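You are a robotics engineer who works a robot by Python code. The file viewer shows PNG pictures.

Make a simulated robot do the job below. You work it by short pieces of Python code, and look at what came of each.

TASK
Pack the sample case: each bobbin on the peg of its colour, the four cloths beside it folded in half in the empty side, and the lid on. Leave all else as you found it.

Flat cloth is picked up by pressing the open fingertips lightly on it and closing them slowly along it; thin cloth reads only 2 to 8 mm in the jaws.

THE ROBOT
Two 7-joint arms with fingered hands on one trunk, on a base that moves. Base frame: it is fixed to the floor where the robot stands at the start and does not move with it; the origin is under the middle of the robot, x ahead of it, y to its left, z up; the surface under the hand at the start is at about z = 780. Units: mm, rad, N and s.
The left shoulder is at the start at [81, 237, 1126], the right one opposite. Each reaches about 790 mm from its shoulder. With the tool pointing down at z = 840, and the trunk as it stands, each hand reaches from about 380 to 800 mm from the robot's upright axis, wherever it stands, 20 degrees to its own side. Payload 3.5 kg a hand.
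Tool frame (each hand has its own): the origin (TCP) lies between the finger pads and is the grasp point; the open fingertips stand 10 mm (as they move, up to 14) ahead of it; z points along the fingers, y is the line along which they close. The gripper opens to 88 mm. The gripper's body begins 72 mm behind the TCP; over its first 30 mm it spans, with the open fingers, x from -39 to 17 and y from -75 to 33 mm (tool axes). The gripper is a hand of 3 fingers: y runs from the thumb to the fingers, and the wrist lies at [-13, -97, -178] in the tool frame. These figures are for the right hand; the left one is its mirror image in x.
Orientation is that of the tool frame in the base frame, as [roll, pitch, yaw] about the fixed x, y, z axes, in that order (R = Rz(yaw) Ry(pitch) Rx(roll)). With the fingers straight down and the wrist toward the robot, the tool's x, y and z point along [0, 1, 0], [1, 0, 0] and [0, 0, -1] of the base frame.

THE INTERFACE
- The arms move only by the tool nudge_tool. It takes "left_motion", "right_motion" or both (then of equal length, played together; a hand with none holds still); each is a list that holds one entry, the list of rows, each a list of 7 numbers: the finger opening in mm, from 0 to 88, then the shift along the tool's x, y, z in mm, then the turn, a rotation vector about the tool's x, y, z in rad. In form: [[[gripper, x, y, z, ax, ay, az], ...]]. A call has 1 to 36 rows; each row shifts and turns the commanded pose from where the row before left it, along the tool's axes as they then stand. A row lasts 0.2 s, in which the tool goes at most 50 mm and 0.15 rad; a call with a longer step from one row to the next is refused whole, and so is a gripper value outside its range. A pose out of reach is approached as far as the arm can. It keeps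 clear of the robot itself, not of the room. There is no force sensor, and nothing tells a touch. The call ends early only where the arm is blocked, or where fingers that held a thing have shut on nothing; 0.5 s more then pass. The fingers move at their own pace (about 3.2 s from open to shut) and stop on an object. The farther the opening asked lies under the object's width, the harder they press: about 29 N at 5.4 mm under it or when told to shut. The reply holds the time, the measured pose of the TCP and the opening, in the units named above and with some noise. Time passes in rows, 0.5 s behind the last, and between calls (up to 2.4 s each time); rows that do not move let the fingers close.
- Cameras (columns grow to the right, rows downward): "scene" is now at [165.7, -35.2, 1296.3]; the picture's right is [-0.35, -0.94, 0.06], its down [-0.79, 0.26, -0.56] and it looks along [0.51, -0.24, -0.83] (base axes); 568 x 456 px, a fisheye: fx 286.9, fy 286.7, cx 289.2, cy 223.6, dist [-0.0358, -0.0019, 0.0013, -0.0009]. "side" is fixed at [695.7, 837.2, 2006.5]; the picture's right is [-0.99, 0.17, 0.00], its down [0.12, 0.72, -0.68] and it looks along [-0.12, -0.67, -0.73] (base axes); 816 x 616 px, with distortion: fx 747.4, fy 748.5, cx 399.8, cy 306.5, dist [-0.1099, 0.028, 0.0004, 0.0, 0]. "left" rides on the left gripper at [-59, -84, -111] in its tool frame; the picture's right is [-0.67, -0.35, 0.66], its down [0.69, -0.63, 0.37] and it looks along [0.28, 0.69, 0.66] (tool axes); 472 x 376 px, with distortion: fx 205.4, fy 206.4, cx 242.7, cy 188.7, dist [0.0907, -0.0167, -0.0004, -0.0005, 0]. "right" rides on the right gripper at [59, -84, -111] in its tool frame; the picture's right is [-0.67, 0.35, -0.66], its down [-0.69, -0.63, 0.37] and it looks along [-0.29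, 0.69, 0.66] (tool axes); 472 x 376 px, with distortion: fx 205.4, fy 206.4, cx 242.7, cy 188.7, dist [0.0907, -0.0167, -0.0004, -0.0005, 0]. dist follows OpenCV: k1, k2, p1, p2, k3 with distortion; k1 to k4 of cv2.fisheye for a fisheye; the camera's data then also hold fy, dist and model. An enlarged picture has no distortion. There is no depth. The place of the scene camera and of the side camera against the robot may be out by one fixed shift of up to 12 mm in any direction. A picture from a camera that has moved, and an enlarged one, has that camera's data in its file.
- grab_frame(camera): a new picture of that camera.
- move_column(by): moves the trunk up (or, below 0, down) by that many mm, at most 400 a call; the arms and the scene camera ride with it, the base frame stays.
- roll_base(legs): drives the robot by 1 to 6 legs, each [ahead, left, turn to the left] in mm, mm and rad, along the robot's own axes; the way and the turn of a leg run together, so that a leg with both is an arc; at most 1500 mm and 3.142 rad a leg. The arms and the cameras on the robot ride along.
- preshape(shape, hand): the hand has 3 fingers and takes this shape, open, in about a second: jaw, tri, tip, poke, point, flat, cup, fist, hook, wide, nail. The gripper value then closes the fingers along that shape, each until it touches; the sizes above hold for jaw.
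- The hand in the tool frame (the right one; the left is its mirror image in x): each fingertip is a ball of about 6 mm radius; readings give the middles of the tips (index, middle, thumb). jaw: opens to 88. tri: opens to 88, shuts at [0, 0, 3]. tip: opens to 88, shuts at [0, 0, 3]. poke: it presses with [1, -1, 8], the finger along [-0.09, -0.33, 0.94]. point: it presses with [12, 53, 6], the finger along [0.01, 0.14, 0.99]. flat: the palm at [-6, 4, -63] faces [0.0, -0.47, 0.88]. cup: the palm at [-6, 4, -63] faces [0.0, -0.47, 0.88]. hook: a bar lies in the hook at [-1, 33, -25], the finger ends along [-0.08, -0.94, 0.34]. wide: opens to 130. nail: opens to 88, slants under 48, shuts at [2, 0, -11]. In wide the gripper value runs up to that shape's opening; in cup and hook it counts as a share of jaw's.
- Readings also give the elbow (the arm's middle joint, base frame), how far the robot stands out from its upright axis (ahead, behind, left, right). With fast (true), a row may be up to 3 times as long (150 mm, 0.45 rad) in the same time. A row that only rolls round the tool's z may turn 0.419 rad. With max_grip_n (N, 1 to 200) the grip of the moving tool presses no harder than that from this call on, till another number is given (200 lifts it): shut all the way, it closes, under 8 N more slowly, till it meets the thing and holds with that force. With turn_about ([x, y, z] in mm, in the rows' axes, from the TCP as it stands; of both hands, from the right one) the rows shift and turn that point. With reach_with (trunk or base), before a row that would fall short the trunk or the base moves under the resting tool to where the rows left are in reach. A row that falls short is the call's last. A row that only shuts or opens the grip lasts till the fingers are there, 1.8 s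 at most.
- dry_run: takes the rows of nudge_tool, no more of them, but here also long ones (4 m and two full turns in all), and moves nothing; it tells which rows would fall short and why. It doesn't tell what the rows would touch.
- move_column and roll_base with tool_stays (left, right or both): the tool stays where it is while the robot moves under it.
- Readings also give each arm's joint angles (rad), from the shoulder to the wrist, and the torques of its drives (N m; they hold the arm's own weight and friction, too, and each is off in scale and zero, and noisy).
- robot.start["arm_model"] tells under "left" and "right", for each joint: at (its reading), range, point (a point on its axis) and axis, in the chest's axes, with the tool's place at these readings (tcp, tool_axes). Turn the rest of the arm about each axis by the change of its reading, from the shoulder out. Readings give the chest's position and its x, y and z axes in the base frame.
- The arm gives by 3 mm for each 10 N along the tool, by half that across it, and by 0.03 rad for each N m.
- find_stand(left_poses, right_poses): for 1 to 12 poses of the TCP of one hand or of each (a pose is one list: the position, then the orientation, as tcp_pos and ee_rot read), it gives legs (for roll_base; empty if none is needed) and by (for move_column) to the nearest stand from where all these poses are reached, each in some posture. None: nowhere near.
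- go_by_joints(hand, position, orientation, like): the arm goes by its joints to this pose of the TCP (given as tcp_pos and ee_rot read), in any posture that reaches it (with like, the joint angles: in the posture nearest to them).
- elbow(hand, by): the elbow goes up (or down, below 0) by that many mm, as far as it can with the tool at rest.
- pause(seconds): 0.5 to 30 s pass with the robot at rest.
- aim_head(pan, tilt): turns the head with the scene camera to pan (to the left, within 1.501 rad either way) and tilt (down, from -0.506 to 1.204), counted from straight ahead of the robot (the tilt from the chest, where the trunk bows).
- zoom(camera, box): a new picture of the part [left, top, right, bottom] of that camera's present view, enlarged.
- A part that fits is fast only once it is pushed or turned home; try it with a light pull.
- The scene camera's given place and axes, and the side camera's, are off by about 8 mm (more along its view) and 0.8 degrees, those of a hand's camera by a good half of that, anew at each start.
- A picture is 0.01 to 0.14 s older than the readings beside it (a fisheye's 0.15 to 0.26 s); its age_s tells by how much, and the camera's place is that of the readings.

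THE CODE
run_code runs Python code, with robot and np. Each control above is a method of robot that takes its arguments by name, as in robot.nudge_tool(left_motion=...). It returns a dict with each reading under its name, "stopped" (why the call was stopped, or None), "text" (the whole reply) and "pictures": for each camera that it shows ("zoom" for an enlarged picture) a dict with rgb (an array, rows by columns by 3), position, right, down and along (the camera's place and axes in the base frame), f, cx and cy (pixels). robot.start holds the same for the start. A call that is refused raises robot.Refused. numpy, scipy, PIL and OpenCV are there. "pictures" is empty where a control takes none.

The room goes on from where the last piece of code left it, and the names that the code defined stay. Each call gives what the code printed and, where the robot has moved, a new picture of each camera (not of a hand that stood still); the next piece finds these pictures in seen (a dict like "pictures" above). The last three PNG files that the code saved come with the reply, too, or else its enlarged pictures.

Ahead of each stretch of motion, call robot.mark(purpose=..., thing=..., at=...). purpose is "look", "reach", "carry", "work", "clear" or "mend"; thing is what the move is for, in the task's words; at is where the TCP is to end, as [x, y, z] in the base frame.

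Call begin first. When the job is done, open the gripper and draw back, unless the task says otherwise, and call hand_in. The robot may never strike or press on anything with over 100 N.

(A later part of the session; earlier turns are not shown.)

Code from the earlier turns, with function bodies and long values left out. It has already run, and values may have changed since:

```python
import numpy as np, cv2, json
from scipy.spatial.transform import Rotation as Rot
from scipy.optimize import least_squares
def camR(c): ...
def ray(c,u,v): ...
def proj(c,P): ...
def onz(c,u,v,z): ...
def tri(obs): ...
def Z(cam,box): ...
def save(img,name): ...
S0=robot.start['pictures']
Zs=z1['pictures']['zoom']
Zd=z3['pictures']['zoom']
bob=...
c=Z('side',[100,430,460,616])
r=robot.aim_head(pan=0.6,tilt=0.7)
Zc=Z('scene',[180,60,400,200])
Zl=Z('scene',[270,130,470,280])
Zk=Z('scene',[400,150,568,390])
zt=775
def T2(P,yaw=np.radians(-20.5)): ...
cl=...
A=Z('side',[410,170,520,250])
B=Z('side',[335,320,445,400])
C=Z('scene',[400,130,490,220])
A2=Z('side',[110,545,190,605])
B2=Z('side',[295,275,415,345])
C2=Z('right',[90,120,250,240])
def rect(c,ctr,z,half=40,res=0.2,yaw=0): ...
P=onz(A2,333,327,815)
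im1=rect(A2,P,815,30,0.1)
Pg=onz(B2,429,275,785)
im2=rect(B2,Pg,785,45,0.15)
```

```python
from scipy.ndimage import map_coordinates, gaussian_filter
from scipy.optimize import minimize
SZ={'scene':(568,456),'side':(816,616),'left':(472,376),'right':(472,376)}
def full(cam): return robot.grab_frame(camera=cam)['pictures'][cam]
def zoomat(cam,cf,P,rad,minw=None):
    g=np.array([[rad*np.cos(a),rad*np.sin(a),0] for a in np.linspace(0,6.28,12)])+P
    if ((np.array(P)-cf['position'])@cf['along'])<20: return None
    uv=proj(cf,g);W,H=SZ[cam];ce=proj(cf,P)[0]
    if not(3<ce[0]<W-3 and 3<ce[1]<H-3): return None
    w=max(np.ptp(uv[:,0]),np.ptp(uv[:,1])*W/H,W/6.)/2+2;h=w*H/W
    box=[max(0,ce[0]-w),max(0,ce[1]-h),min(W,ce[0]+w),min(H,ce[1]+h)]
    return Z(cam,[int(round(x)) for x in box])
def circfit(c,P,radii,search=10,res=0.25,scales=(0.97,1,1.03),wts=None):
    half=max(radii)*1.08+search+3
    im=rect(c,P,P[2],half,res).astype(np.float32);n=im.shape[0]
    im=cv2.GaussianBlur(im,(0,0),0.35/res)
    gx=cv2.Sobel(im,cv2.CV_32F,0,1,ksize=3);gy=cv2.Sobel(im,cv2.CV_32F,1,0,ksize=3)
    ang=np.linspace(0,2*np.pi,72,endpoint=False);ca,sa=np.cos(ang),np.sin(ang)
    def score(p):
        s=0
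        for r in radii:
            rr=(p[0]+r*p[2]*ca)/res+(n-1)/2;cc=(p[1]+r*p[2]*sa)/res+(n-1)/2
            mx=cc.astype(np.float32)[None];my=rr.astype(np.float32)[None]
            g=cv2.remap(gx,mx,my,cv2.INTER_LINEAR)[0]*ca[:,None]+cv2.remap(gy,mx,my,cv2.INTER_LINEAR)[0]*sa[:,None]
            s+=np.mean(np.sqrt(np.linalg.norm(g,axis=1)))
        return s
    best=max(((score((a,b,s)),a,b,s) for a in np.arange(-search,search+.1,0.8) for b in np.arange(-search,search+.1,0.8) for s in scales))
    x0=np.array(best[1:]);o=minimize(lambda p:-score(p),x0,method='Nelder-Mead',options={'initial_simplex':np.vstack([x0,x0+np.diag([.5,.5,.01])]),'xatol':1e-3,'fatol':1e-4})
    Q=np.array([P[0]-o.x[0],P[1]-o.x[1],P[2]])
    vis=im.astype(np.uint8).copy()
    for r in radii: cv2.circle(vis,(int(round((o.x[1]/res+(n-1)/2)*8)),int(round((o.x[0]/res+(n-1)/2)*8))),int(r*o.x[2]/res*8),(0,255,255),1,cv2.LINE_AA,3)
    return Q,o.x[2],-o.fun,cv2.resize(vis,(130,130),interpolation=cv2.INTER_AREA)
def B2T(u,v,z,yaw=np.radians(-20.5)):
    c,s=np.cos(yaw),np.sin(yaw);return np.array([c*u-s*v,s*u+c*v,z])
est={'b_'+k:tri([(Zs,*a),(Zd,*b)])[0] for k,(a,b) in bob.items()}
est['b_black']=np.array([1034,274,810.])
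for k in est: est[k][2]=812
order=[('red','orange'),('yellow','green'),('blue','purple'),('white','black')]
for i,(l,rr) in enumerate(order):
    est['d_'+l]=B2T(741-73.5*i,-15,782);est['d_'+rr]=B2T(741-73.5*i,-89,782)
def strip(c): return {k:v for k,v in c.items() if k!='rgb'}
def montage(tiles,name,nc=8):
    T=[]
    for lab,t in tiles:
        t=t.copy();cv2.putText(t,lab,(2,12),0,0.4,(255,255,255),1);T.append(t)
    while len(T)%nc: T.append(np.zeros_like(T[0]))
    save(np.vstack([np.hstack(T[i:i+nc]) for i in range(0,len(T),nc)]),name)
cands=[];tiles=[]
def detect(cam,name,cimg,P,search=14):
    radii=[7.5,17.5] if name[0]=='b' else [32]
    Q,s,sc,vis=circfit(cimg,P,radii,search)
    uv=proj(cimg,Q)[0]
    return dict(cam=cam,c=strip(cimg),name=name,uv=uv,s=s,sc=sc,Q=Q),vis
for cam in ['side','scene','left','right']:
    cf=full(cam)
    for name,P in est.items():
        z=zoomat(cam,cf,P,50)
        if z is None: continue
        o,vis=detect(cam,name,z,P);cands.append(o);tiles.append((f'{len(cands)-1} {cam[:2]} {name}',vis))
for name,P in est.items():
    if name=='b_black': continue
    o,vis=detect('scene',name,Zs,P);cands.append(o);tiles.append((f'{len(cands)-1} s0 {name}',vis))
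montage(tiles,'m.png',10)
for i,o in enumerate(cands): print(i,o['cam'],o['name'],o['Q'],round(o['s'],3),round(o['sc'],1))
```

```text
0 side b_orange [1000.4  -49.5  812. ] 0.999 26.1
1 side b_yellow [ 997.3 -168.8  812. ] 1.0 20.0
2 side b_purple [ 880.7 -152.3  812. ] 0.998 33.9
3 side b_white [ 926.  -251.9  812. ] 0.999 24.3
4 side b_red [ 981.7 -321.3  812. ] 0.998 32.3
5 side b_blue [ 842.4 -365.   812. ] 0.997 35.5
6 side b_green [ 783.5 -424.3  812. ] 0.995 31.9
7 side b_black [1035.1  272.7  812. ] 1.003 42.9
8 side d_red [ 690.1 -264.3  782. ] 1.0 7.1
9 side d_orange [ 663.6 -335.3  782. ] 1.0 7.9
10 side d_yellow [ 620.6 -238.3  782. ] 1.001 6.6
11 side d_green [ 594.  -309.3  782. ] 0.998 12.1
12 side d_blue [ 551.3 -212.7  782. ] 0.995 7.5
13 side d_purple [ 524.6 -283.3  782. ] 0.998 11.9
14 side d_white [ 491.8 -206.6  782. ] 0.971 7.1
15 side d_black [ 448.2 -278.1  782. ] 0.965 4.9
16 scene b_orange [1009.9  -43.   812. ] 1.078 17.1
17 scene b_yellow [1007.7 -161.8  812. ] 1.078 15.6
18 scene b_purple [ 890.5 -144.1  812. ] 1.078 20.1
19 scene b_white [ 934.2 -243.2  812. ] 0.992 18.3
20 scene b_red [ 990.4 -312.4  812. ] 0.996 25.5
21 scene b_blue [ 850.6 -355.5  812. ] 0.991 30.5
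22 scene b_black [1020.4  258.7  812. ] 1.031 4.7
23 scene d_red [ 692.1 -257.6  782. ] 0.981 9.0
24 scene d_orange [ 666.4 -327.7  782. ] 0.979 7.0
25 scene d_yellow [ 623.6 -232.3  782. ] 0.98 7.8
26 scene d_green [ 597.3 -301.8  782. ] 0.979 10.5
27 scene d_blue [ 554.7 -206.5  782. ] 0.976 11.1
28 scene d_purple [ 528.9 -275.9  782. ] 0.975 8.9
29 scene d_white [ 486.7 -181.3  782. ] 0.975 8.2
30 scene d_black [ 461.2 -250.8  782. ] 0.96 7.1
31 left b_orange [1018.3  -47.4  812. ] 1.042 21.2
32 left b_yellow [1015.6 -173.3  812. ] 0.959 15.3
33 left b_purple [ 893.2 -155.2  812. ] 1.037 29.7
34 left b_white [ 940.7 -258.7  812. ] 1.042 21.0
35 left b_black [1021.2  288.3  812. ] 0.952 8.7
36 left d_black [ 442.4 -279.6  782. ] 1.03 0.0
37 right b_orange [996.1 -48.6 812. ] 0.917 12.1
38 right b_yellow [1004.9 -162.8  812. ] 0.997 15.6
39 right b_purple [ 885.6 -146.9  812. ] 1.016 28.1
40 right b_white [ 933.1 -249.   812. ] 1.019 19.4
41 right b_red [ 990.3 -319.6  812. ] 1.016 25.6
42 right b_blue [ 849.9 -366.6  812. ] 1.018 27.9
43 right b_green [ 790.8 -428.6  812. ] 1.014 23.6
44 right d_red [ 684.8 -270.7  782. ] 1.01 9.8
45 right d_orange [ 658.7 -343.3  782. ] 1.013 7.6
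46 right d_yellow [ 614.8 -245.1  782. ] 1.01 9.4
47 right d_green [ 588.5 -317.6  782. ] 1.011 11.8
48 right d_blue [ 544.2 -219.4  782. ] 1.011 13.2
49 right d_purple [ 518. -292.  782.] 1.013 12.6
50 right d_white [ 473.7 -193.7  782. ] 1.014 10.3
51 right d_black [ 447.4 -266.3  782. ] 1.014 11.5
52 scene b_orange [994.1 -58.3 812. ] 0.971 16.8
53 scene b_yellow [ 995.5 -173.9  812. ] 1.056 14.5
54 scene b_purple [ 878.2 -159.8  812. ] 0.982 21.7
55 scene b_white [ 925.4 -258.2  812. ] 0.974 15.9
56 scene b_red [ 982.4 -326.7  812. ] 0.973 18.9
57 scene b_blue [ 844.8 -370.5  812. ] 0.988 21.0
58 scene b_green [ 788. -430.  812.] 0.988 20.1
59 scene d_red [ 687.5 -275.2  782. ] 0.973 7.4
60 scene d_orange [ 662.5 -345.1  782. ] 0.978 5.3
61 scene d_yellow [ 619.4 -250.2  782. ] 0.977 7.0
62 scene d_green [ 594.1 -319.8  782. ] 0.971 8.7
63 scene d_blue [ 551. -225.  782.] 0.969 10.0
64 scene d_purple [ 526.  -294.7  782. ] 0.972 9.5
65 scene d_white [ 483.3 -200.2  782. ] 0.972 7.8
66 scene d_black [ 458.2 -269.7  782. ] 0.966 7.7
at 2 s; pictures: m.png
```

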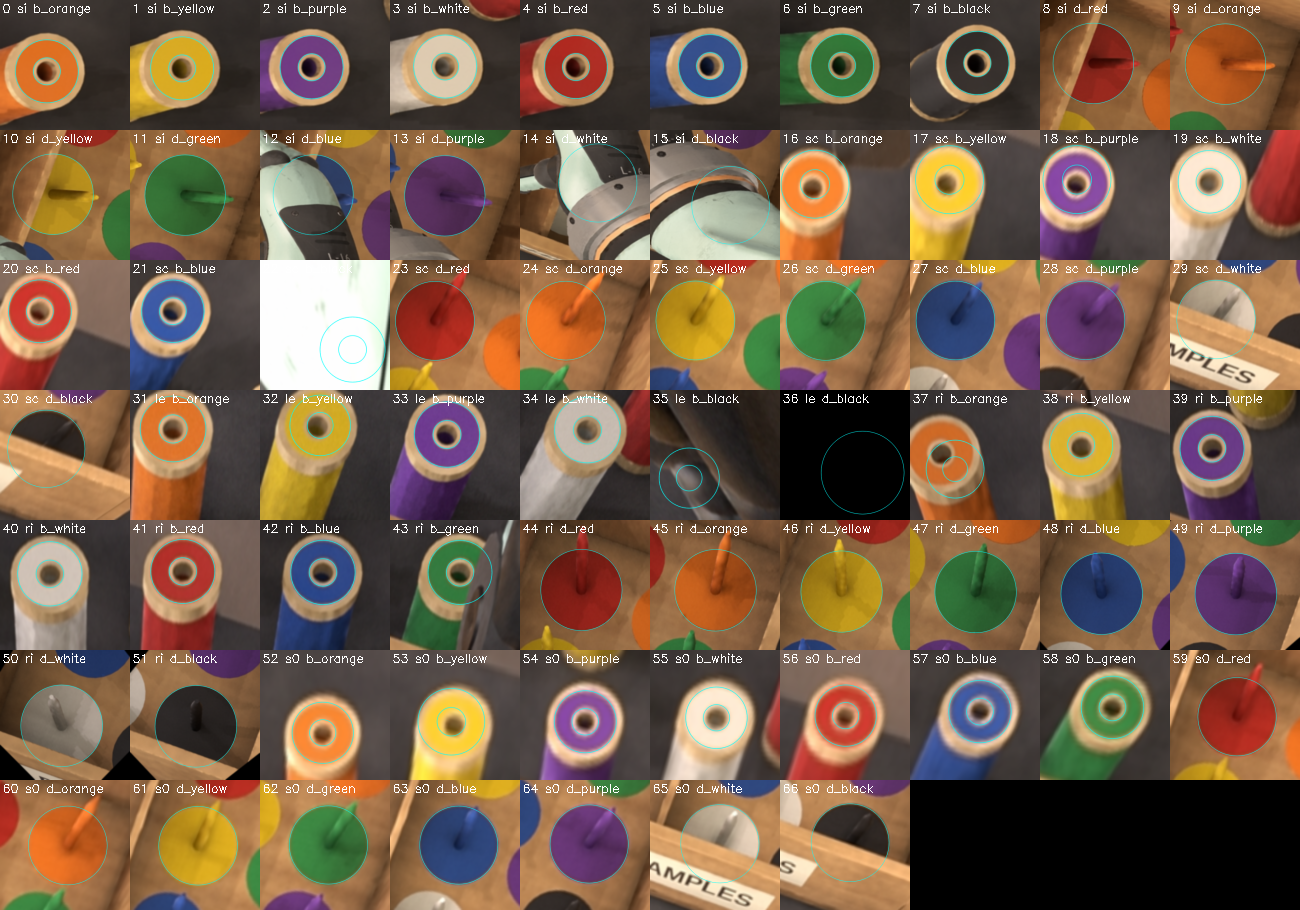

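```python
OBS=[]
for i in list(range(0,14))+[19,20,21]+list(range(23,31))+[31,33,34]+list(range(38,52))+[52]+list(range(54,67)):
    o=cands[i];o['shot']='s0' if i>=52 else o['cam']+'1';o['sig']=0.4 if o['name'][0]=='d' or o['cam']=='side' else 0.7;OBS.append(o)
def Rof(rd,h): return Rot.from_euler('xyz',rd[h+'_ee_rot']).as_matrix()
def tips(rd,h): return np.array(rd[h+'_tcp_pos'])+np.array(rd[h+'_fingertips'])@Rof(rd,h).T
tl,tr=tips(r,'left'),tips(r,'right')
def anch(cam,c,uv,P,shot,sig=1.5): OBS.append(dict(cam=cam,c=strip(c),name=None,P=np.array(P),uv=np.array(uv,float),shot=shot,sig=sig))
anch('side',A,(183,372),tr[0],'side1');anch('side',A,(530,318),tr[2],'side1');anch('side',B,(193,432),tl[1],'side1');anch('side',B,(622,340),tl[2],'side1')
anch('scene',C,(153,402),tl[2],'scene1',2)
CAMS=['side','scene','left','right']
CAL={k:np.zeros(6) for k in CAMS};CAL['shift']=np.zeros(3)
def corr(cam,c,cal=None,extra=None):
    cal=cal or CAL;p=cal[cam] if extra is None else cal[cam]+extra
    R=camR(c);R2=R@Rot.from_rotvec(p[3:]).as_matrix();d=dict(c)
    d['position']=np.array(c['position'])+R@p[:3]+(cal['shift'] if cam in('side','scene') else 0)
    d['right'],d['down'],d['along']=R2.T;return d
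PT={k:v.copy() for k,v in est.items()}
def BA(verbose=True):
    global CAL,SHOT
    names=sorted({o['name'] for o in OBS if o['name']});shots=sorted({o['shot'] for o in OBS if o['cam']!='side'})
    loc=[]
    for o in OBS:
        p,d=ray(o['c'],*o['uv']);R=camR(o['c']);loc.append((p,R,R.T@d))
    def unpack(x):
        cal={k:x[6*i:6*i+6]*np.array([1,1,1,1e-3,1e-3,1e-3]) for i,k in enumerate(CAMS)};cal['shift']=x[24:27]
        pts={n:x[27+3*i:30+3*i] for i,n in enumerate(names)};k=27+3*len(names)
        sh={s:x[k+6*i:k+6*i+6]*np.array([1,1,1,1e-3,1e-3,1e-3]) for i,s in enumerate(shots)}
        return cal,pts,sh
    def res(x,raw=False):
        cal,pts,sh=unpack(x);out=[];rw=[];cache={}
        for o,(p,R,dl) in zip(OBS,loc):
            key=(o['cam'],o['shot'])
            if key not in cache:
                q=cal[o['cam']]+sh.get(o['shot'],0);cache[key]=(q,cv2.Rodrigues(q[3:].copy())[0])
            q,dR=cache[key]
            pos=p+R@q[:3]+(cal['shift'] if o['cam'] in('side','scene') else 0);d=R@(dR@dl)
            P=pts[o['name']] if o['name'] else o['P'];e=(P-pos)-d*((P-pos)@d);out.append(e/o['sig']);rw.append(e)
        if raw: return rw
        for k in CAMS:
            sp,sr=(6,0.01) if k in('side','scene') else (3.5,0.006)
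            out+= [cal[k][:3]/sp,cal[k][3:]/sr]
        out.append(cal['shift']/6)
        for s in shots: out+=[sh[s][:3]/0.7,sh[s][3:]/0.0015]
        for pre in('b_','d_'):
            zz=np.array([pts[n][2] for n in names if n.startswith(pre)]);out.append((zz-zz.mean())/0.1)
        return np.concatenate(out)
    x0=np.concatenate([CAL[k]*np.array([1,1,1,1e3,1e3,1e3]) for k in CAMS]+[CAL['shift']]+[PT[n] for n in names]+[np.zeros(6)]*len(shots))
    s=least_squares(res,x0,loss='soft_l1',f_scale=2,max_nfev=30)
    CAL,pts,SHOT=unpack(s.x);PT.update({k:v.copy() for k,v in pts.items()})
    cov=np.sqrt(np.diag(np.linalg.inv(s.jac.T@s.jac)))
    if verbose:
        for k in CAMS: print(k,CAL[k][:3],CAL[k][3:]*1e3)
        print('shift',CAL['shift'],'cost',round(s.cost,1),len(OBS))
        for i,n in enumerate(names): print(n,PT[n],'+-',cov[27+3*i:30+3*i])
        for o,e in zip(OBS,res(s.x,True)):
            if np.linalg.norm(e)>2*o['sig'] or not o['name']: print('res',o['shot'],o['name'],e)
BA()
```

```text
side [3.5 0.7 3.5] [ 4.1 -2.  -5.9]
scene [  0.6  -0.8 -22. ] [-7.4 -7.3  3. ]
left [ 1.9  0.2 -0.8] [-0.5  4.1 -0.6]
right [-0.1 -1.7  1.8] [2.  4.2 4.5]
shift [-4.7  0.3  6.2] cost 15.7 61
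b_black [1023.7  273.2  824.5] +- [3.  2.3 2.4]
b_blue [ 836.3 -363.9  824.5] +- [2.2 3.1 2.4]
b_green [ 778.  -423.7  824.5] +- [2.  3.2 2.4]
b_orange [991.4 -47.8 824.5] +- [2.7 2.4 2.4]
b_purple [ 873.  -151.1  824.5] +- [2.2 2.4 2.4]
b_red [ 974.6 -319.1  824.5] +- [2.8 3.2 2.4]
b_white [ 918.8 -250.3  824.5] +- [2.4 2.8 2.4]
b_yellow [ 989.1 -166.8  824.5] +- [2.8 2.8 2.4]
d_black [ 449.2 -265.6  788.3] +- [1.1 2.1 2.4]
d_blue [ 544.7 -219.7  788.3] +- [1.1 2.  2.4]
d_green [ 588.1 -316.5  788.3] +- [1.3 2.5 2.4]
d_orange [ 657.8 -342.1  788.3] +- [1.5 2.7 2.4]
d_purple [ 518.5 -291.   788.3] +- [1.1 2.3 2.4]
d_red [ 684.  -270.6  788.3] +- [1.6 2.4 2.4]
d_white [ 475.2 -194.3  788.3] +- [1.1 1.8 2.4]
d_yellow [ 614.4 -245.2  788.3] +- [1.3 2.2 2.4]
res side1 None [-0.7  0.4  0.2]
res side1 None [ 1.1  0.3 -0.4]
res side1 None [0.  0.3 0. ]
res side1 None [-0.7 -0.3  0.6]
res scene1 None [ 0.5 -0.4  0.7]
at 2 s; pictures: none, as the robot has not moved
```

```python
d=(PT['d_red']+PT['d_orange'])-(PT['d_white']+PT['d_black']);YAW=np.arctan2(d[1],d[0]);print(np.degrees(YAW),np.linalg.norm(d)/6)
U=np.array([np.cos(YAW),np.sin(YAW),0]);V=np.array([-np.sin(YAW),np.cos(YAW),0]);ZZ=np.array([0,0,1.])
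def W(u,v,z): return u*U+v*V+z*ZZ
def T(P): P=np.array(P,float);return np.stack([P@U,P@V,P[...,2]],-1)
for k,v in PT.items(): print(k,T(v))
cs=lambda z:corr('scene',z); cd=lambda z:corr('side',z)
for k,a,b in [('case FL top',(133,208),(351,353)),('case FR top',(455,220),(466,71)),('case NL top',(72,450),(727,407)),('lid corner',(56,231),(289,495)),('peg orange',(405,268),(505,133)),('peg green',(409,313),(576,144)),('tablecorner',(474,131),(216,34)),('divider far',(295,232),(425,215))]:
    P,e=tri([(cs(Zs),*a),(cd(Zd),*b)]);print(k,T(P),e)
print('table',[T(onz(cs(Zc),*p,780)) for p in [(38,272),(308,167),(270,495)]],T(onz(cs(Zk),427,398,780)),T(onz(cs(Zk),521,123,780)))
for z in (50,150,250): print('base front',z,onz(cd(S0['side']),503,500,z),onz(cd(S0['side']),530,600,z))
for z in (750,850,950): print('bellows top',z,onz(cd(S0['side']),565,330,z),onz(cs(S0['scene']),300,354,z),onz(cs(S0['scene']),175,400,z))
def Rdown(psi):  # fingers down, tool y at heading psi in the base frame
    y=np.array([np.cos(psi),np.sin(psi),0]);z=np.array([0,0,-1.]);return np.stack([np.cross(y,z),y,z],1)
def pose(P,R): return [float(x) for x in list(P)+list(Rot.from_matrix(R).as_euler('xyz'))]
Rp=[pose(PT['b_'+k]-[0,0,12],Rdown(YAW)) for k in ('red','green','blue','white')]+[pose(PT['d_'+k]+[0,0,35],Rdown(YAW+0.7)) for k in ('white','black','orange')]
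Lp=[pose(PT['b_'+k]-[0,0,12],Rdown(YAW)) for k in ('yellow','orange','purple')]+[pose(PT['d_'+k]+[0,0,35],Rdown(YAW-0.7)) for k in ('purple','yellow','orange')]
print(robot.find_stand(right_poses=Rp))
print(robot.find_stand(right_poses=Rp,left_poses=Lp))
E=Z('side',[480,280,816,616])
```

```text
-20.108736354162993 74.07720257983135
b_orange [947.4 295.9 824.5]
b_yellow [986.2 183.4 824.5]
b_purple [871.7 158.2 824.5]
b_white [948.8  80.8 824.5]
b_red [1024.9   35.4  824.5]
b_blue [910.4 -54.2 824.5]
b_green [ 876.2 -130.4  824.5]
b_black [867.4 608.5 824.5]
d_red [735.3 -19.  788.3]
d_orange [735.4 -95.1 788.3]
d_yellow [661.3 -19.  788.3]
d_green [661.  -95.1 788.3]
d_blue [587.  -19.1 788.3]
d_purple [586.9 -95.  788.3]
d_white [513.1 -19.1 788.3]
d_black [513.1 -95.  788.3]
case FL top [787.8 214.7 852.1] [1.7, 1.7]
case FR top [ 787.7 -152.4  851.6] [0.8, 0.8]
case NL top [457.  212.2 855.8] [2.2, 2.2]
lid corner [816.2 325.2 791.8] [0.0, 0.0]
peg orange [733.1 -95.1 827. ] [0.9, 0.9]
peg green [660.2 -93.7 827.5] [0.3, 0.3]
tablecorner [1102.5 -233.3  778.6] [1.7, 1.7]
divider far [778.   31.7 834.6] [0.3, 0.3]
table [array([ 378.7, 1425.9,  780. ]), array([1093.9, 1425.9,  780. ]), array([374.9, 568.8, 780. ])] [ 383.5 -232.5  780. ] [1099.6 -232.2  780. ]
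base front 50 [ 209.5 -170.8   50. ] [212.9 132.7  50. ]
base front 150 [ 233.9 -119.4  150. ] [237.1 168.6 150. ]
base front 250 [258.3 -68.  250. ] [261.3 204.5 250. ]
bellows top 750 [ 132.8 -201.3  750. ] [ 201.2 -103.7  750. ] [177.7 166.3 750. ]
bellows top 850 [ 176.8 -119.   850. ] [192.3 -90.9 850. ] [172.9 131.9 850. ]
bellows top 950 [220.8 -36.6 950. ] [183.4 -78.  950. ] [168.1  97.5 950. ]
{'stopped': None, 'text': 'legs: [[375.0, 225.0, 0.0]]\nby: -100.0', 'legs': [[375.0, 225.0, 0.0]], 'by': -100.0, 'pictures': {}}
{'stopped': None, 'text': 'legs: None\nby: None', 'legs': None, 'by': None, 'pictures': {}}
at 2 s; pictures: scene, side, 078_zoom.png
```

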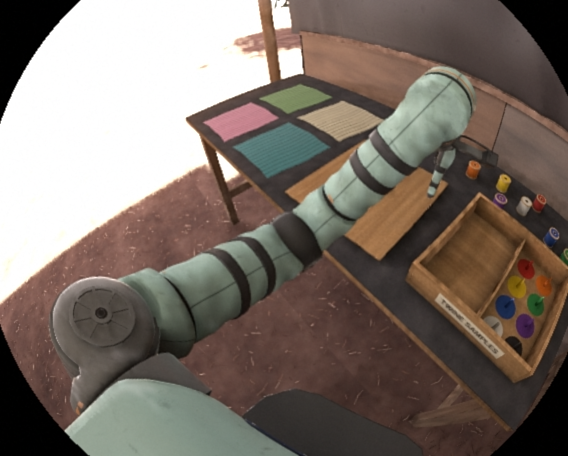

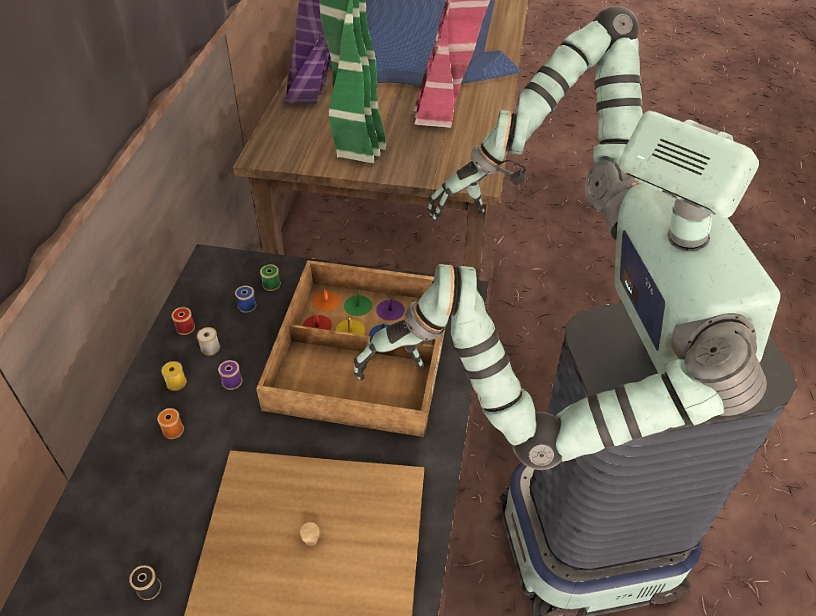

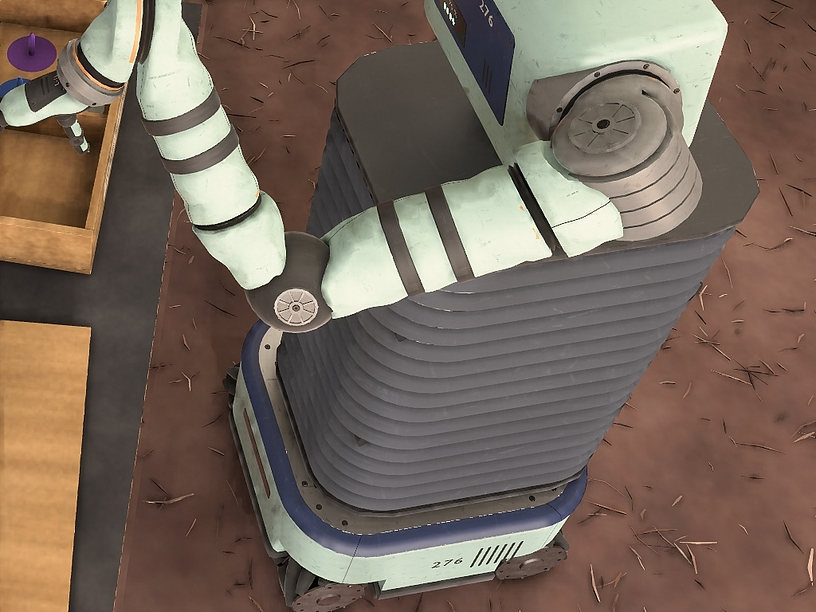

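```python
AM=robot.start['arm_model']
def rod(a,t):
    K=np.array([[0,-a[2],a[1]],[a[2],0,-a[0]],[-a[1],a[0],0]]);return np.eye(3)+np.sin(t)*K+(1-np.cos(t))*K@K
MD={h:dict(at=np.array(AM[h]['at']),rng=np.array(AM[h]['range']),pt=np.array(AM[h]['point']),ax=np.array(AM[h]['axis'])/np.linalg.norm(AM[h]['axis'],axis=1)[:,None],tcp=np.array(AM[h]['tcp']),R=Rot.from_matrix(np.array(AM[h]['tool_axes']).T).as_matrix()) for h in('left','right')}
def fk(h,q):
    m=MD[h];R=np.eye(3);t=np.zeros(3);pts=[];axs=[]
    for i in range(7):
        pts.append(R@m['pt'][i]+t);axs.append(R@m['ax'][i])
        Ri=rod(m['ax'][i],q[i]-m['at'][i]);t=R@(m['pt'][i]-Ri@m['pt'][i])+t;R=R@Ri
    return R@m['tcp']+t,R@m['R'],np.array(pts),np.array(axs)
def chest(rd): return np.array(rd['chest position']),np.array(rd['chest axes']).T
def ik(h,P,R,q0,ch,it=60):
    cp,cR=ch;Pc=cR.T@(P-cp);Rc=cR.T@R;q=np.array(q0,float);rng=MD[h]['rng']
    for _ in range(it):
        p,Rr,pts,axs=fk(h,q);e=np.r_[Pc-p,200*cv2.Rodrigues(Rc@Rr.T)[0].ravel()]
        if np.linalg.norm(e)<0.2:break
        J=np.vstack([np.cross(axs,p-pts).T,200*axs.T])
        for _2 in range(3):
            dq=J.T@np.linalg.solve(J@J.T+400*np.eye(6),e*min(1,80/np.linalg.norm(e)))
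            bad=((q<=rng[:,0]+0.031)&(dq<0))|((q>=rng[:,1]-0.031)&(dq>0))
            if not bad.any():break
            J[:,bad]=0
        q=np.clip(q+dq,rng[:,0]+0.03,rng[:,1]-0.03)
    return q,np.linalg.norm(e),pts@cR.T+cp
def chest_at(u,v,dz=0,pitch=np.radians(9.94),head=None):
    head=YAW if head is None else head
    Rz=rod(ZZ,head);return W(u,v,0)+Rz@np.array([23,0,1122.6+dz]),Rz@rod(np.array([0,1.,0]),pitch)
for h in('left','right'):
    q=r[h+'_joint angles'];p,R,pts,_=fk(h,q);cp,cR=chest(r);print(cR@p+cp,r[h+'_tcp_pos']);print(pts@cR.T+cp)
def Rt(psi,tilt=0):
    R=Rdown(YAW+psi);return rod(R[:,0],-tilt)@R   # tilt>0: fingers point forward
print(Rt(0,0.3)[:,2]@U)
for dz in (0,-100,-200):
  for tilt in (0,0.3,0.5):
    out=[]
    for k in ('red','yellow','white','orange','blue'):
        for h in ('right','left'):
            best=min(ik(h,PT['b_'+k]-[0,0,12],Rt(ps,tilt),r[h+'_joint angles'],chest_at(165,80,dz),100)[1] for ps in (-0.3,0,0.3))
            out.append(round(best))
    print(dz,tilt,out)
def rows_to(R0,P0,P1,R1,g):
    return [[g,*(R0.T@(P1-P0)),*Rot.from_matrix(R0.T@R1).as_rotvec()]]
rr=robot.dry_run(right_motion=[[[float(x) for x in row] for row in rows_to(Rof(r,'right'),np.array(r['right_tcp_pos']),np.array([860,-170,812.]),Rdown(0),80)]]);print(rr['text'])
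rr=robot.dry_run(right_motion=[[[float(x) for x in row] for row in rows_to(Rof(r,'right'),np.array(r['right_tcp_pos']),np.array([800,-200,812.]),Rdown(0),80)]]);print(rr['text'])
```

```text
[ 569.6   58.8 1026.6] [572.6, 58.0, 1024.1]
[[  60.8  173.  1117. ]
 [  81.2  236.6 1126. ]
 [ 158.2  235.8 1078.9]
 [ 350.8  219.2  990. ]
 [ 407.4  170.5 1050.2]
 [ 472.5   71.5 1204.3]
 [ 505.7   71.5 1160.4]]
[ 368.5 -317.1 1025.8] [371.7, -318.2, 1023.3]
[[  60.7 -173.  1117.1]
 [  71.6 -239.5 1118.1]
 [  55.5 -297.3 1185.7]
 [  46.6 -436.7 1346.1]
 [ 132.3 -412.3 1310.7]
 [ 271.9 -329.4 1203.8]
 [ 304.9 -329.5 1159.8]]
0.29552020666133955
0 0 [351, 226, 405, 129, 321, 107, 455, 60, 229, 128]
0 0.3 [342, 150, 397, 72, 313, 31, 449, 0, 220, 58]
0 0.5 [341, 160, 396, 30, 312, 17, 447, 0, 220, 53]
-100 0 [312, 192, 367, 88, 281, 108, 420, 12, 184, 106]
-100 0.3 [299, 157, 357, 20, 269, 9, 411, 0, 170, 52]
-100 0.5 [295, 86, 354, 2, 265, 0, 408, 0, 166, 10]
-200 0 [285, 187, 356, 86, 253, 55, 401, 12, 155, 57]
-200 0.3 [269, 193, 328, 13, 237, 4, 407, 0, 134, 33]
-200 0.5 [262, 79, 323, 0, 231, 0, 379, 0, 126, 0]
right hand would fall short: row 1 (row 1: joint 1, 2 at its end (1 is at the shoulder); short by 322.0 mm and 0.0 rad; the last pose is in reach with the trunk moved by -200.0 mm; with reach_with the robot looks for a place from which the rows are in reach)
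right fingertips at the last pose, as now bent (base frame): [[909.0, -164.0, 812.0], [910.0, -178.0, 811.0], [810.0, -169.0, 813.0]]
right hand would fall short: row 1 (row 1: joint 1, 2 at its end (1 is at the shoulder); short by 260.0 mm and 0.0 rad; the last pose is in reach with the trunk moved by -150.0 mm; with reach_with the robot looks for a place from which the rows are in reach)
right fingertips at the last pose, as now bent (base frame): [[849.0, -194.0, 812.0], [850.0, -208.0, 811.0], [750.0, -199.0, 813.0]]
at 2 s; pictures: scene, side
```

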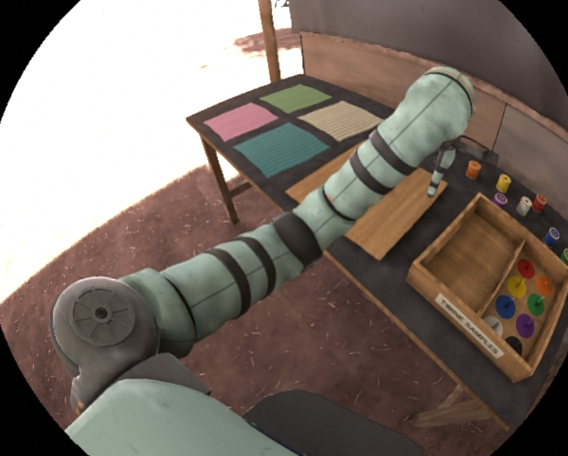

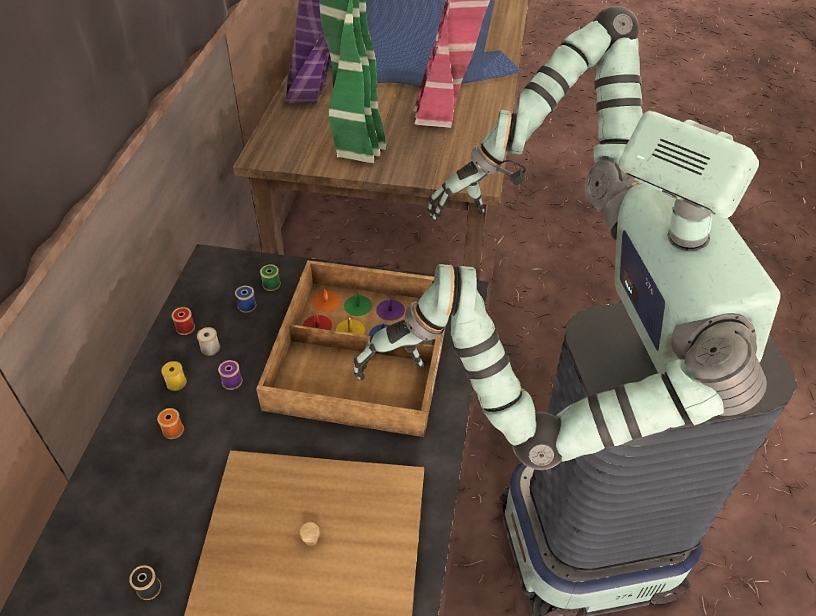

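```python
import re
def fl(rows): return [[[float(x) for x in row] for row in rows]]
for z in (812,1000):
  for x in range(740,1060,25):
    rr=robot.dry_run(left_motion=fl(rows_to(Rof(r,'left'),np.array(r['left_tcp_pos']),np.array([x,237,z]),Rdown(0),80)))
    print(z,x,rr['text'].split('\n')[0][:260])
rng_=np.random.default_rng(0)
np.set_printoptions(precision=2)
sol=[]
for i in range(40):
    q0=rng_.uniform(MD['left']['rng'][:,0],MD['left']['rng'][:,1]);q,e,pts=ik('left',np.array([620,200,830.]),Rdown(0),q0,chest(r),150)
    if e<1: sol.append((pts[3][2],q,pts[3]))
for s in sorted(sol,key=lambda s:s[0]): print(s[1],s[2])
np.set_printoptions(precision=1)
save(np.zeros((8,8,3),np.uint8),'n.png')
```

```text
812 740 every row is in reach
812 765 left hand would fall short: row 1 (row 1: the arm is stretched; short by 13.0 mm and 0.0 rad; the last pose is in reach with the trunk moved by -100.0 mm; with reach_with the robot looks for a place from which the rows are in reach)
812 790 left hand would fall short: row 1 (row 1: the arm is stretched; short by 47.0 mm and 0.0 rad; the last pose is in reach with the trunk moved by -150.0 mm; with reach_with the robot looks for a place from which the rows are in reach)
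812 815 left hand would fall short: row 1 (row 1: the arm is stretched; short by 78.0 mm and 0.0 rad; the last pose is in reach with the trunk moved by -200.0 mm; with reach_with the robot looks for a place from which the rows are in reach)
812 840 left hand would fall short: row 1 (row 1: the arm is stretched; short by 108.0 mm and 0.0 rad; the last pose is in reach with the trunk moved by -150.0 mm; with reach_with the robot looks for a place from which the rows are in reach)
812 865 left hand would fall short: row 1 (row 1: the arm is stretched; short by 135.0 mm and 0.0 rad; the last pose is in reach with the trunk moved by -200.0 mm; with reach_with the robot looks for a place from which the rows are in reach)
812 890 left hand would fall short: row 1 (row 1: the arm is stretched; short by 163.0 mm and 0.0 rad; no clear posture reaches the last pose from here; it does with the base 100.0 mm ahead and 0.0 to the left and the trunk moved by -150.0; with reach_with the robot l
812 915 left hand would fall short: row 1 (row 1: the arm is stretched; short by 190.0 mm and 0.0 rad; no clear posture reaches the last pose from here; it does with the base 200.0 mm ahead and 0.0 to the left and the trunk moved by -150.0; with reach_with the robot l
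812 940 left hand would fall short: row 1 (row 1: the arm is stretched; short by 217.0 mm and 0.0 rad; no clear posture reaches the last pose from here; it does with the base 200.0 mm ahead and 0.0 to the left and the trunk moved by -150.0; with reach_with the robot l
812 965 left hand would fall short: row 1 (row 1: the arm is stretched; short by 242.0 mm and 0.0 rad; no clear posture reaches the last pose from here; it does with the base 200.0 mm ahead and 0.0 to the left and the trunk moved by -150.0; with reach_with the robot l
812 990 left hand would fall short: row 1 (row 1: the arm is stretched; short by 268.0 mm and 0.0 rad; no clear posture reaches the last pose from here; it does with the base 200.0 mm ahead and 0.0 to the left and the trunk moved by -150.0; with reach_with the robot l
812 1015 left hand would fall short: row 1 (row 1: the arm is stretched; short by 294.0 mm and 0.0 rad; no clear posture reaches the last pose from here; it does with the base 300.0 mm ahead and 0.0 to the left and the trunk moved by -150.0; with reach_with the robot l
812 1040 left hand would fall short: row 1 (row 1: the arm is stretched; short by 319.0 mm and 0.0 rad; no clear posture reaches the last pose from here; it does with the base 300.0 mm ahead and 0.0 to the left and the trunk moved by -150.0; with reach_with the robot l
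1000 740 every row is in reach
1000 765 every row is in reach
1000 790 left hand would fall short: row 1 (row 1: the arm is stretched; short by 24.0 mm and 0.0 rad; the last pose is in reach with the trunk moved by -100.0 mm; with reach_with the robot looks for a place from which the rows are in reach)
1000 815 left hand would fall short: row 1 (row 1: the arm is stretched; short by 55.0 mm and 0.0 rad; no clear posture reaches the last pose from here; it does with the base 100.0 mm ahead and 0.0 to the left; with reach_with the robot looks for a place from which the
1000 840 left hand would fall short: row 1 (row 1: the arm is stretched; short by 85.0 mm and 0.0 rad; no clear posture reaches the last pose from here; it does with the base 100.0 mm ahead and 0.0 to the left and the trunk moved by -150.0; with reach_with the robot lo
1000 865 left hand would fall short: row 1 (row 1: the arm is stretched; short by 113.0 mm and 0.0 rad; no clear posture reaches the last pose from here; it does with the base 200.0 mm ahead and 0.0 to the left; with reach_with the robot looks for a place from which th
1000 890 left hand would fall short: row 1 (row 1: the arm is stretched; short by 140.0 mm and 0.0 rad; no clear posture reaches the last pose from here; it does with the base 200.0 mm ahead and 0.0 to the left; with reach_with the robot looks for a place from which th
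1000 915 left hand would fall short: row 1 (row 1: the arm is stretched; short by 168.0 mm and 0.0 rad; no clear posture reaches the last pose from here; it does with the base 200.0 mm ahead and 0.0 to the left; with reach_with the robot looks for a place from which th
1000 940 left hand would fall short: row 1 (row 1: the arm is stretched; short by 194.0 mm and 0.0 rad; no clear posture reaches the last pose from here; it does with the base 200.0 mm ahead and 0.0 to the left and the trunk moved by -150.0; with reach_with the robot l
1000 965 left hand would fall short: row 1 (row 1: the arm is stretched; short by 221.0 mm and 0.0 rad; no clear posture reaches the last pose from here; it does with the base 300.0 mm ahead and 0.0 to the left; with reach_with the robot looks for a place from which th
1000 990 left hand would fall short: row 1 (row 1: the arm is stretched; short by 246.0 mm and 0.0 rad; no clear posture reaches the last pose from here; it does with the base 300.0 mm ahead and 0.0 to the left; with reach_with the robot looks for a place from which th
1000 1015 left hand would fall short: row 1 (row 1: the arm is stretched; short by 271.0 mm and 0.0 rad; no clear posture reaches the last pose from here; it does with the base 300.0 mm ahead and 0.0 to the left; with reach_with the robot looks for a place from which th
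1000 1040 left hand would fall short: row 1 (row 1: the arm is stretched; short by 297.0 mm and 0.0 rad; no clear posture reaches the last pose from here; it does with the base 300.0 mm ahead and 0.0 to the left and the trunk moved by -150.0; with reach_with the robot l
[0.79 0.01 0.2  1.54 2.52 1.77 2.6 ] [263.68 217.41 884.26]
[ 0.79 -0.01  0.23  1.54  0.46 -1.77  0.54] [263.47 211.98 884.64]
[ 0.77  0.21 -0.02  1.54  0.66 -1.76  0.77] [268.01 271.62 889.19]
[ 0.82 -0.11  0.36  1.54  0.35 -1.75  0.41] [262.97 182.78 889.32]
[ 0.77  0.25 -0.06  1.54  0.69 -1.76  0.8 ] [269.21 280.54 891.65]
[ 0.84 -0.16  0.42  1.54  0.29 -1.73  0.35] [263.27 168.64 893.38]
[ 0.78  0.37 -0.19  1.54  0.79 -1.72  0.91] [273.84 310.72 903.41]
[ 0.98 -0.35  0.73  1.55  0.06 -1.63  0.08] [267.31 115.38 920.48]
[ 0.98 -0.35  0.75  1.55  2.22  1.63  2.24] [267.43 113.7  921.6 ]
[ 1.06  0.85 -0.9   1.55 -2.83  1.37 -2.61] [ 307.74  402.92 1014.14]
[ 1.23  0.94 -1.17  1.56 -2.68  1.22 -2.41] [ 319.89  409.69 1058.53]
[ 1.24  0.94 -1.19  1.56  1.13 -1.21  1.41] [ 320.95  409.6  1062.07]
[ 1.6   0.97 -1.75  1.56 -2.45  0.91 -2.03] [ 341.95  391.55 1141.27]
[ 2.05 -0.29  2.52  1.55 -0.73 -0.81 -1.08] [ 328.6    55.62 1149.37]
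[ 2.06 -0.28  2.53  1.55 -0.73 -0.8  -1.09] [ 329.56   57.15 1152.3 ]
[ 1.87  0.88 -2.17  1.56 -2.33  0.66 -1.72] [ 355.51  352.82 1194.51]
[ 1.93  0.84 -2.27  1.55  1.13 -0.59  1.82] [ 358.39  339.24 1206.36]
[ 2.04  0.72 -2.49  1.55  1.03 -0.43  2.01] [ 363.54  302.54 1229.28]
[ 2.05  0.72 -2.5   1.55  1.03 -0.42  2.01] [ 363.67  301.24 1229.88]
at 2 s; pictures: scene, side, n.png
```

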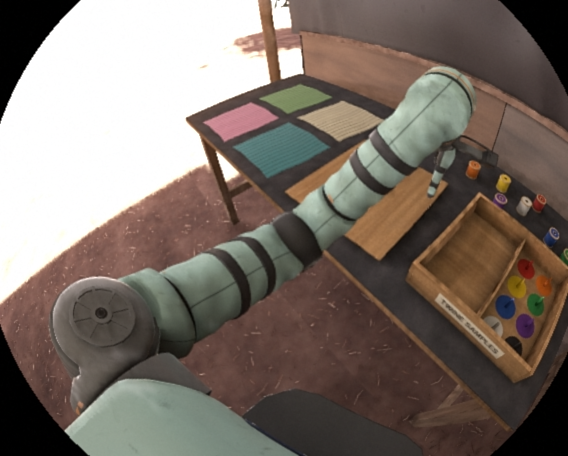

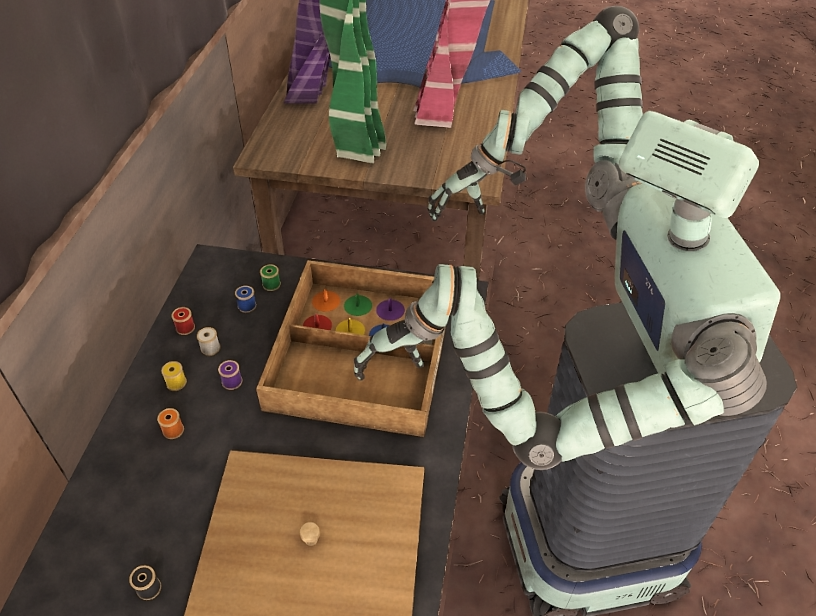

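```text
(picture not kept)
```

```python
LAST=r
np.set_printoptions(precision=2)
q,e,pts=ik('right',np.array([600,-220,1000.]),Rdown(0),[1.6,0.95,-1.4,1.7,1.2,-1.6,1.5],chest(r),150);print(q,e,pts[3])
def show(rd):
    global LAST
    LAST=rd
    print('t',rd['clock'],'stopped:',rd['stopped'])
    for h in('left','right'):
        print(' ',h,'T',T(rd[h+'_tcp_pos']).round(1),'g',rd[h+'_grip_width'],'elbow',T(rd[h+'_elbow']).round(0),'q',np.round(rd[h+'_joint angles'],2).tolist())
    x,y,hd=rd['robot x, y, heading'];print('  base',T([x,y,0])[:2].round(1),round(hd-YAW,3),'trunk',rd['trunk travel left (down, up)'])
    ex=[l for l in rd['text'].split('\n') if not re.match(r'(clock|left_|right_|trunk travel|robot x|stands out|chest |head pan)',l)]
    if ex: print('  ',ex)
robot.mark(purpose='reach',thing='green bobbin',at=[600,-220,1000])
r=robot.go_by_joints(hand='right',position=[600,-220,1000],orientation=pose([0,0,0],Rdown(0))[3:],like=[float(x) for x in q]);show(r)
r=robot.elbow(hand='left',by=150);show(r)
```

```text
[ 1.59  1.2  -1.24  1.74  1.57 -1.41  1.41] 0.06922396702624581 [ 302.99 -438.74 1173.3 ]
t 4.5 stopped: None
  left T [ 518.1  252.  1023.8] g 87.8 elbow [253. 326. 989.] q [1.21, 0.18, -0.26, 1.7, 1.36, -2.72, 1.76]
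  right T [639.   -0.2 999.8] g 87.8 elbow [ 435. -309. 1172.] q [1.58, 1.2, -1.21, 1.76, 1.58, -1.43, 1.42]
  base [ 1.5 -0.2] 0.35 trunk [-201.0, 254.0]
t 5.9 stopped: None
  left T [ 517.4  252.1 1023.7] g 87.8 elbow [ 233.  440. 1140.] q [1.6, 0.76, -1.01, 1.72, 1.62, -1.95, 1.86]
  right T [639.1   0.1 999.8] g 87.8 elbow [ 435. -309. 1172.] q [1.58, 1.2, -1.21, 1.76, 1.58, -1.43, 1.42]
  base [ 1.5 -0.2] 0.35 trunk [-201.0, 254.0]
at 6 s; pictures: scene, right, side
```

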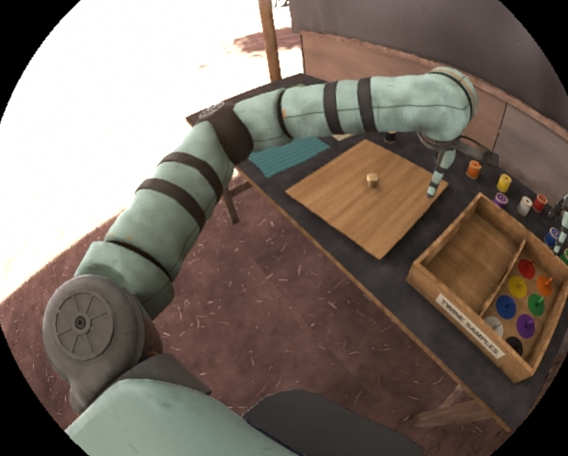

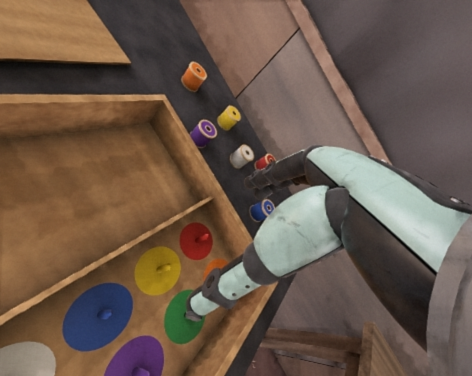

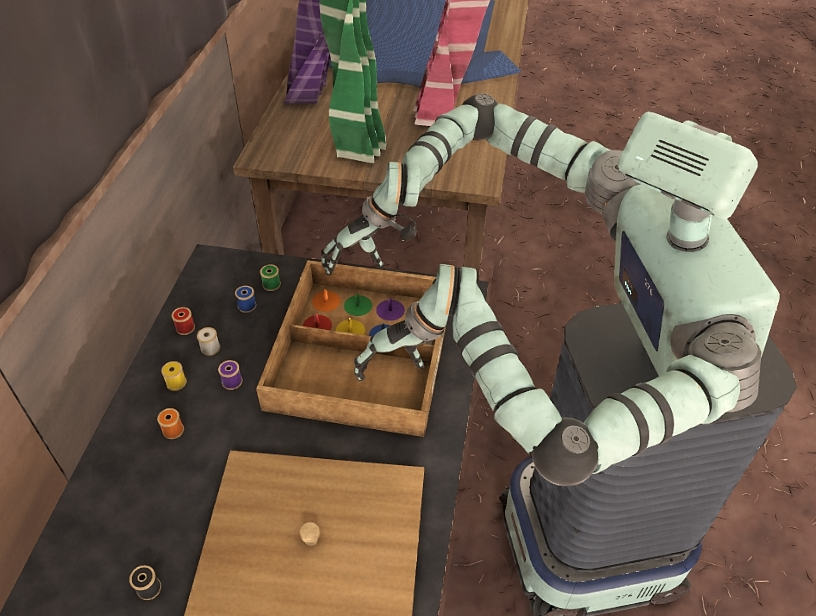

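```python
np.set_printoptions(precision=1)
NS=[0]
def look(cam,names,search=4,add=True,tiles=None,minsc={'b':14,'d':6.5},verbose=True):
    cf=full(cam);cc=corr(cam,cf);NS[0]+=1;out={}
    for n in names:
        z=zoomat(cam,cc,PT[n],36+search if n[0]=='d' else 24+search)
        if z is None: continue
        zc=corr(cam,z);radii=[7.5,17.5] if n[0]=='b' else [32]
        Q,s,sc,vis=circfit(zc,PT[n],radii,search,scales=(0.98,1,1.02))
        ok=sc>minsc[n[0]] and abs(s-1)<0.03 and np.abs(Q-PT[n]).max()<search
        if verbose: print(cam,n,'off',T(Q-PT[n])[:2],round(s,3),round(sc,1),'ok' if ok else '-')
        if tiles is not None: tiles.append((f'{cam[:2]} {n} {"ok" if ok else "-"}',vis))
        if ok:
            out[n]=Q
            if add: OBS.append(dict(cam=cam,c=strip(z),name=n,uv=proj(zc,Q)[0],shot=f'{cam}_{NS[0]}',sig=0.4 if n[0]=='d' else 0.6))
    return out
tl_=[];look('right',list(PT),tiles=tl_);look('scene',['b_black'],search=8,tiles=tl_);montage(tl_,'m.png')
BA()
robot.mark(purpose='reach',thing='bobbins',at=[600,-220,1000])
r=robot.move_column(by=-200,tool_stays='both');show(r);print(r['chest position'],r['chest axes'],r['stands out'])
```

```text
right b_orange off [-1.6 -0.4] 0.989 23.4 ok
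right b_yellow off [-0.7  0.1] 0.989 17.7 ok
right b_purple off [-0.4  0. ] 0.99 31.7 ok
right b_white off [0.  0.2] 0.995 21.8 ok
right b_red off [0.5 0.7] 0.98 19.1 ok
right b_blue off [1.  0.1] 0.993 27.7 ok
right b_green off [ 3.3 -0.1] 1.036 4.8 -
right d_red off [ 0.8 -0.2] 0.998 9.9 ok
right d_orange off [ 1.  -0.1] 0.995 5.1 -
right d_yellow off [ 0.7 -0.2] 0.998 9.3 ok
right d_green off [ 1.  -0.2] 0.998 10.7 ok
right d_blue off [ 0.8 -0.2] 0.996 12.7 ok
right d_purple off [ 1.  -0.4] 0.999 7.4 ok
scene b_black off [-8.3 -8.5] 0.948 12.8 -
side [4.1 0.9 3.3] [ 4.5 -2.6 -5.2]
scene [  0.7  -1.  -22. ] [-7.6 -6.3  3.7]
left [ 2.1  0.1 -0.9] [-0.2  4.6 -0.5]
right [ 0.2 -1.3  1.7] [1.2 4.3 6.6]
shift [-4.9  0.9  6.3] cost 16.9 72
b_black [1024.3  272.9  824. ] +- [2.4 2.1 2. ]
b_blue [ 836.7 -365.1  824. ] +- [1.8 2.3 2. ]
b_green [ 778.3 -424.8  824. ] +- [1.7 2.4 2. ]
b_orange [991.9 -48.5 824. ] +- [2.2 2.  2. ]
b_purple [ 873.5 -151.9  824. ] +- [1.8 1.9 2. ]
b_red [ 975.2 -320.3  824. ] +- [2.3 2.4 2. ]
b_white [ 919.3 -251.3  824. ] +- [2.  2.2 2. ]
b_yellow [ 989.8 -167.7  824. ] +- [2.2 2.1 2. ]
d_black [ 449.2 -266.2  787.8] +- [1.1 1.7 2. ]
d_blue [ 544.9 -220.3  787.8] +- [1.1 1.7 2. ]
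d_green [ 588.2 -317.3  787.8] +- [1.2 1.9 2. ]
d_orange [ 658.1 -343.   787.8] +- [1.4 2.  2. ]
d_purple [ 518.6 -291.7  787.8] +- [1.1 1.8 2. ]
d_red [ 684.3 -271.5  787.8] +- [1.3 1.9 2. ]
d_white [ 475.4 -194.8  787.8] +- [1.1 1.6 2. ]
d_yellow [ 614.7 -245.9  787.8] +- [1.2 1.8 2. ]
res side1 None [-0.7  0.4  0.1]
res side1 None [ 1.2  0.3 -0.4]
res side1 None [-0.1  0.3  0.1]
res side1 None [-0.7 -0.4  0.7]
res scene1 None [ 0.4 -0.3  0.6]
t 9.6 stopped: None
  left T [ 516.3  252.3 1025.8] g 87.8 elbow [ 288.  440. 1059.] q [2.62, 0.94, -1.06, 1.59, 2.45, -2.44, 2.13]
  right T [ 638.1   -0.7 1001.7] g 87.8 elbow [ 494. -279. 1021.] q [2.49, 1.39, -1.09, 1.72, 2.34, -2.18, 1.66]
  base [ 1.5 -0.2] 0.35 trunk [-1.0, 454.0]
[129.5, -0.5, 883.8] [[0.8563, 0.0003, -0.5165], [0.0, 1.0, 0.0006], [0.5165, -0.0005, 0.8563]] [660.0, 250.0, 380.0, 500.0]
at 10 s; pictures: scene, side, m.png
```

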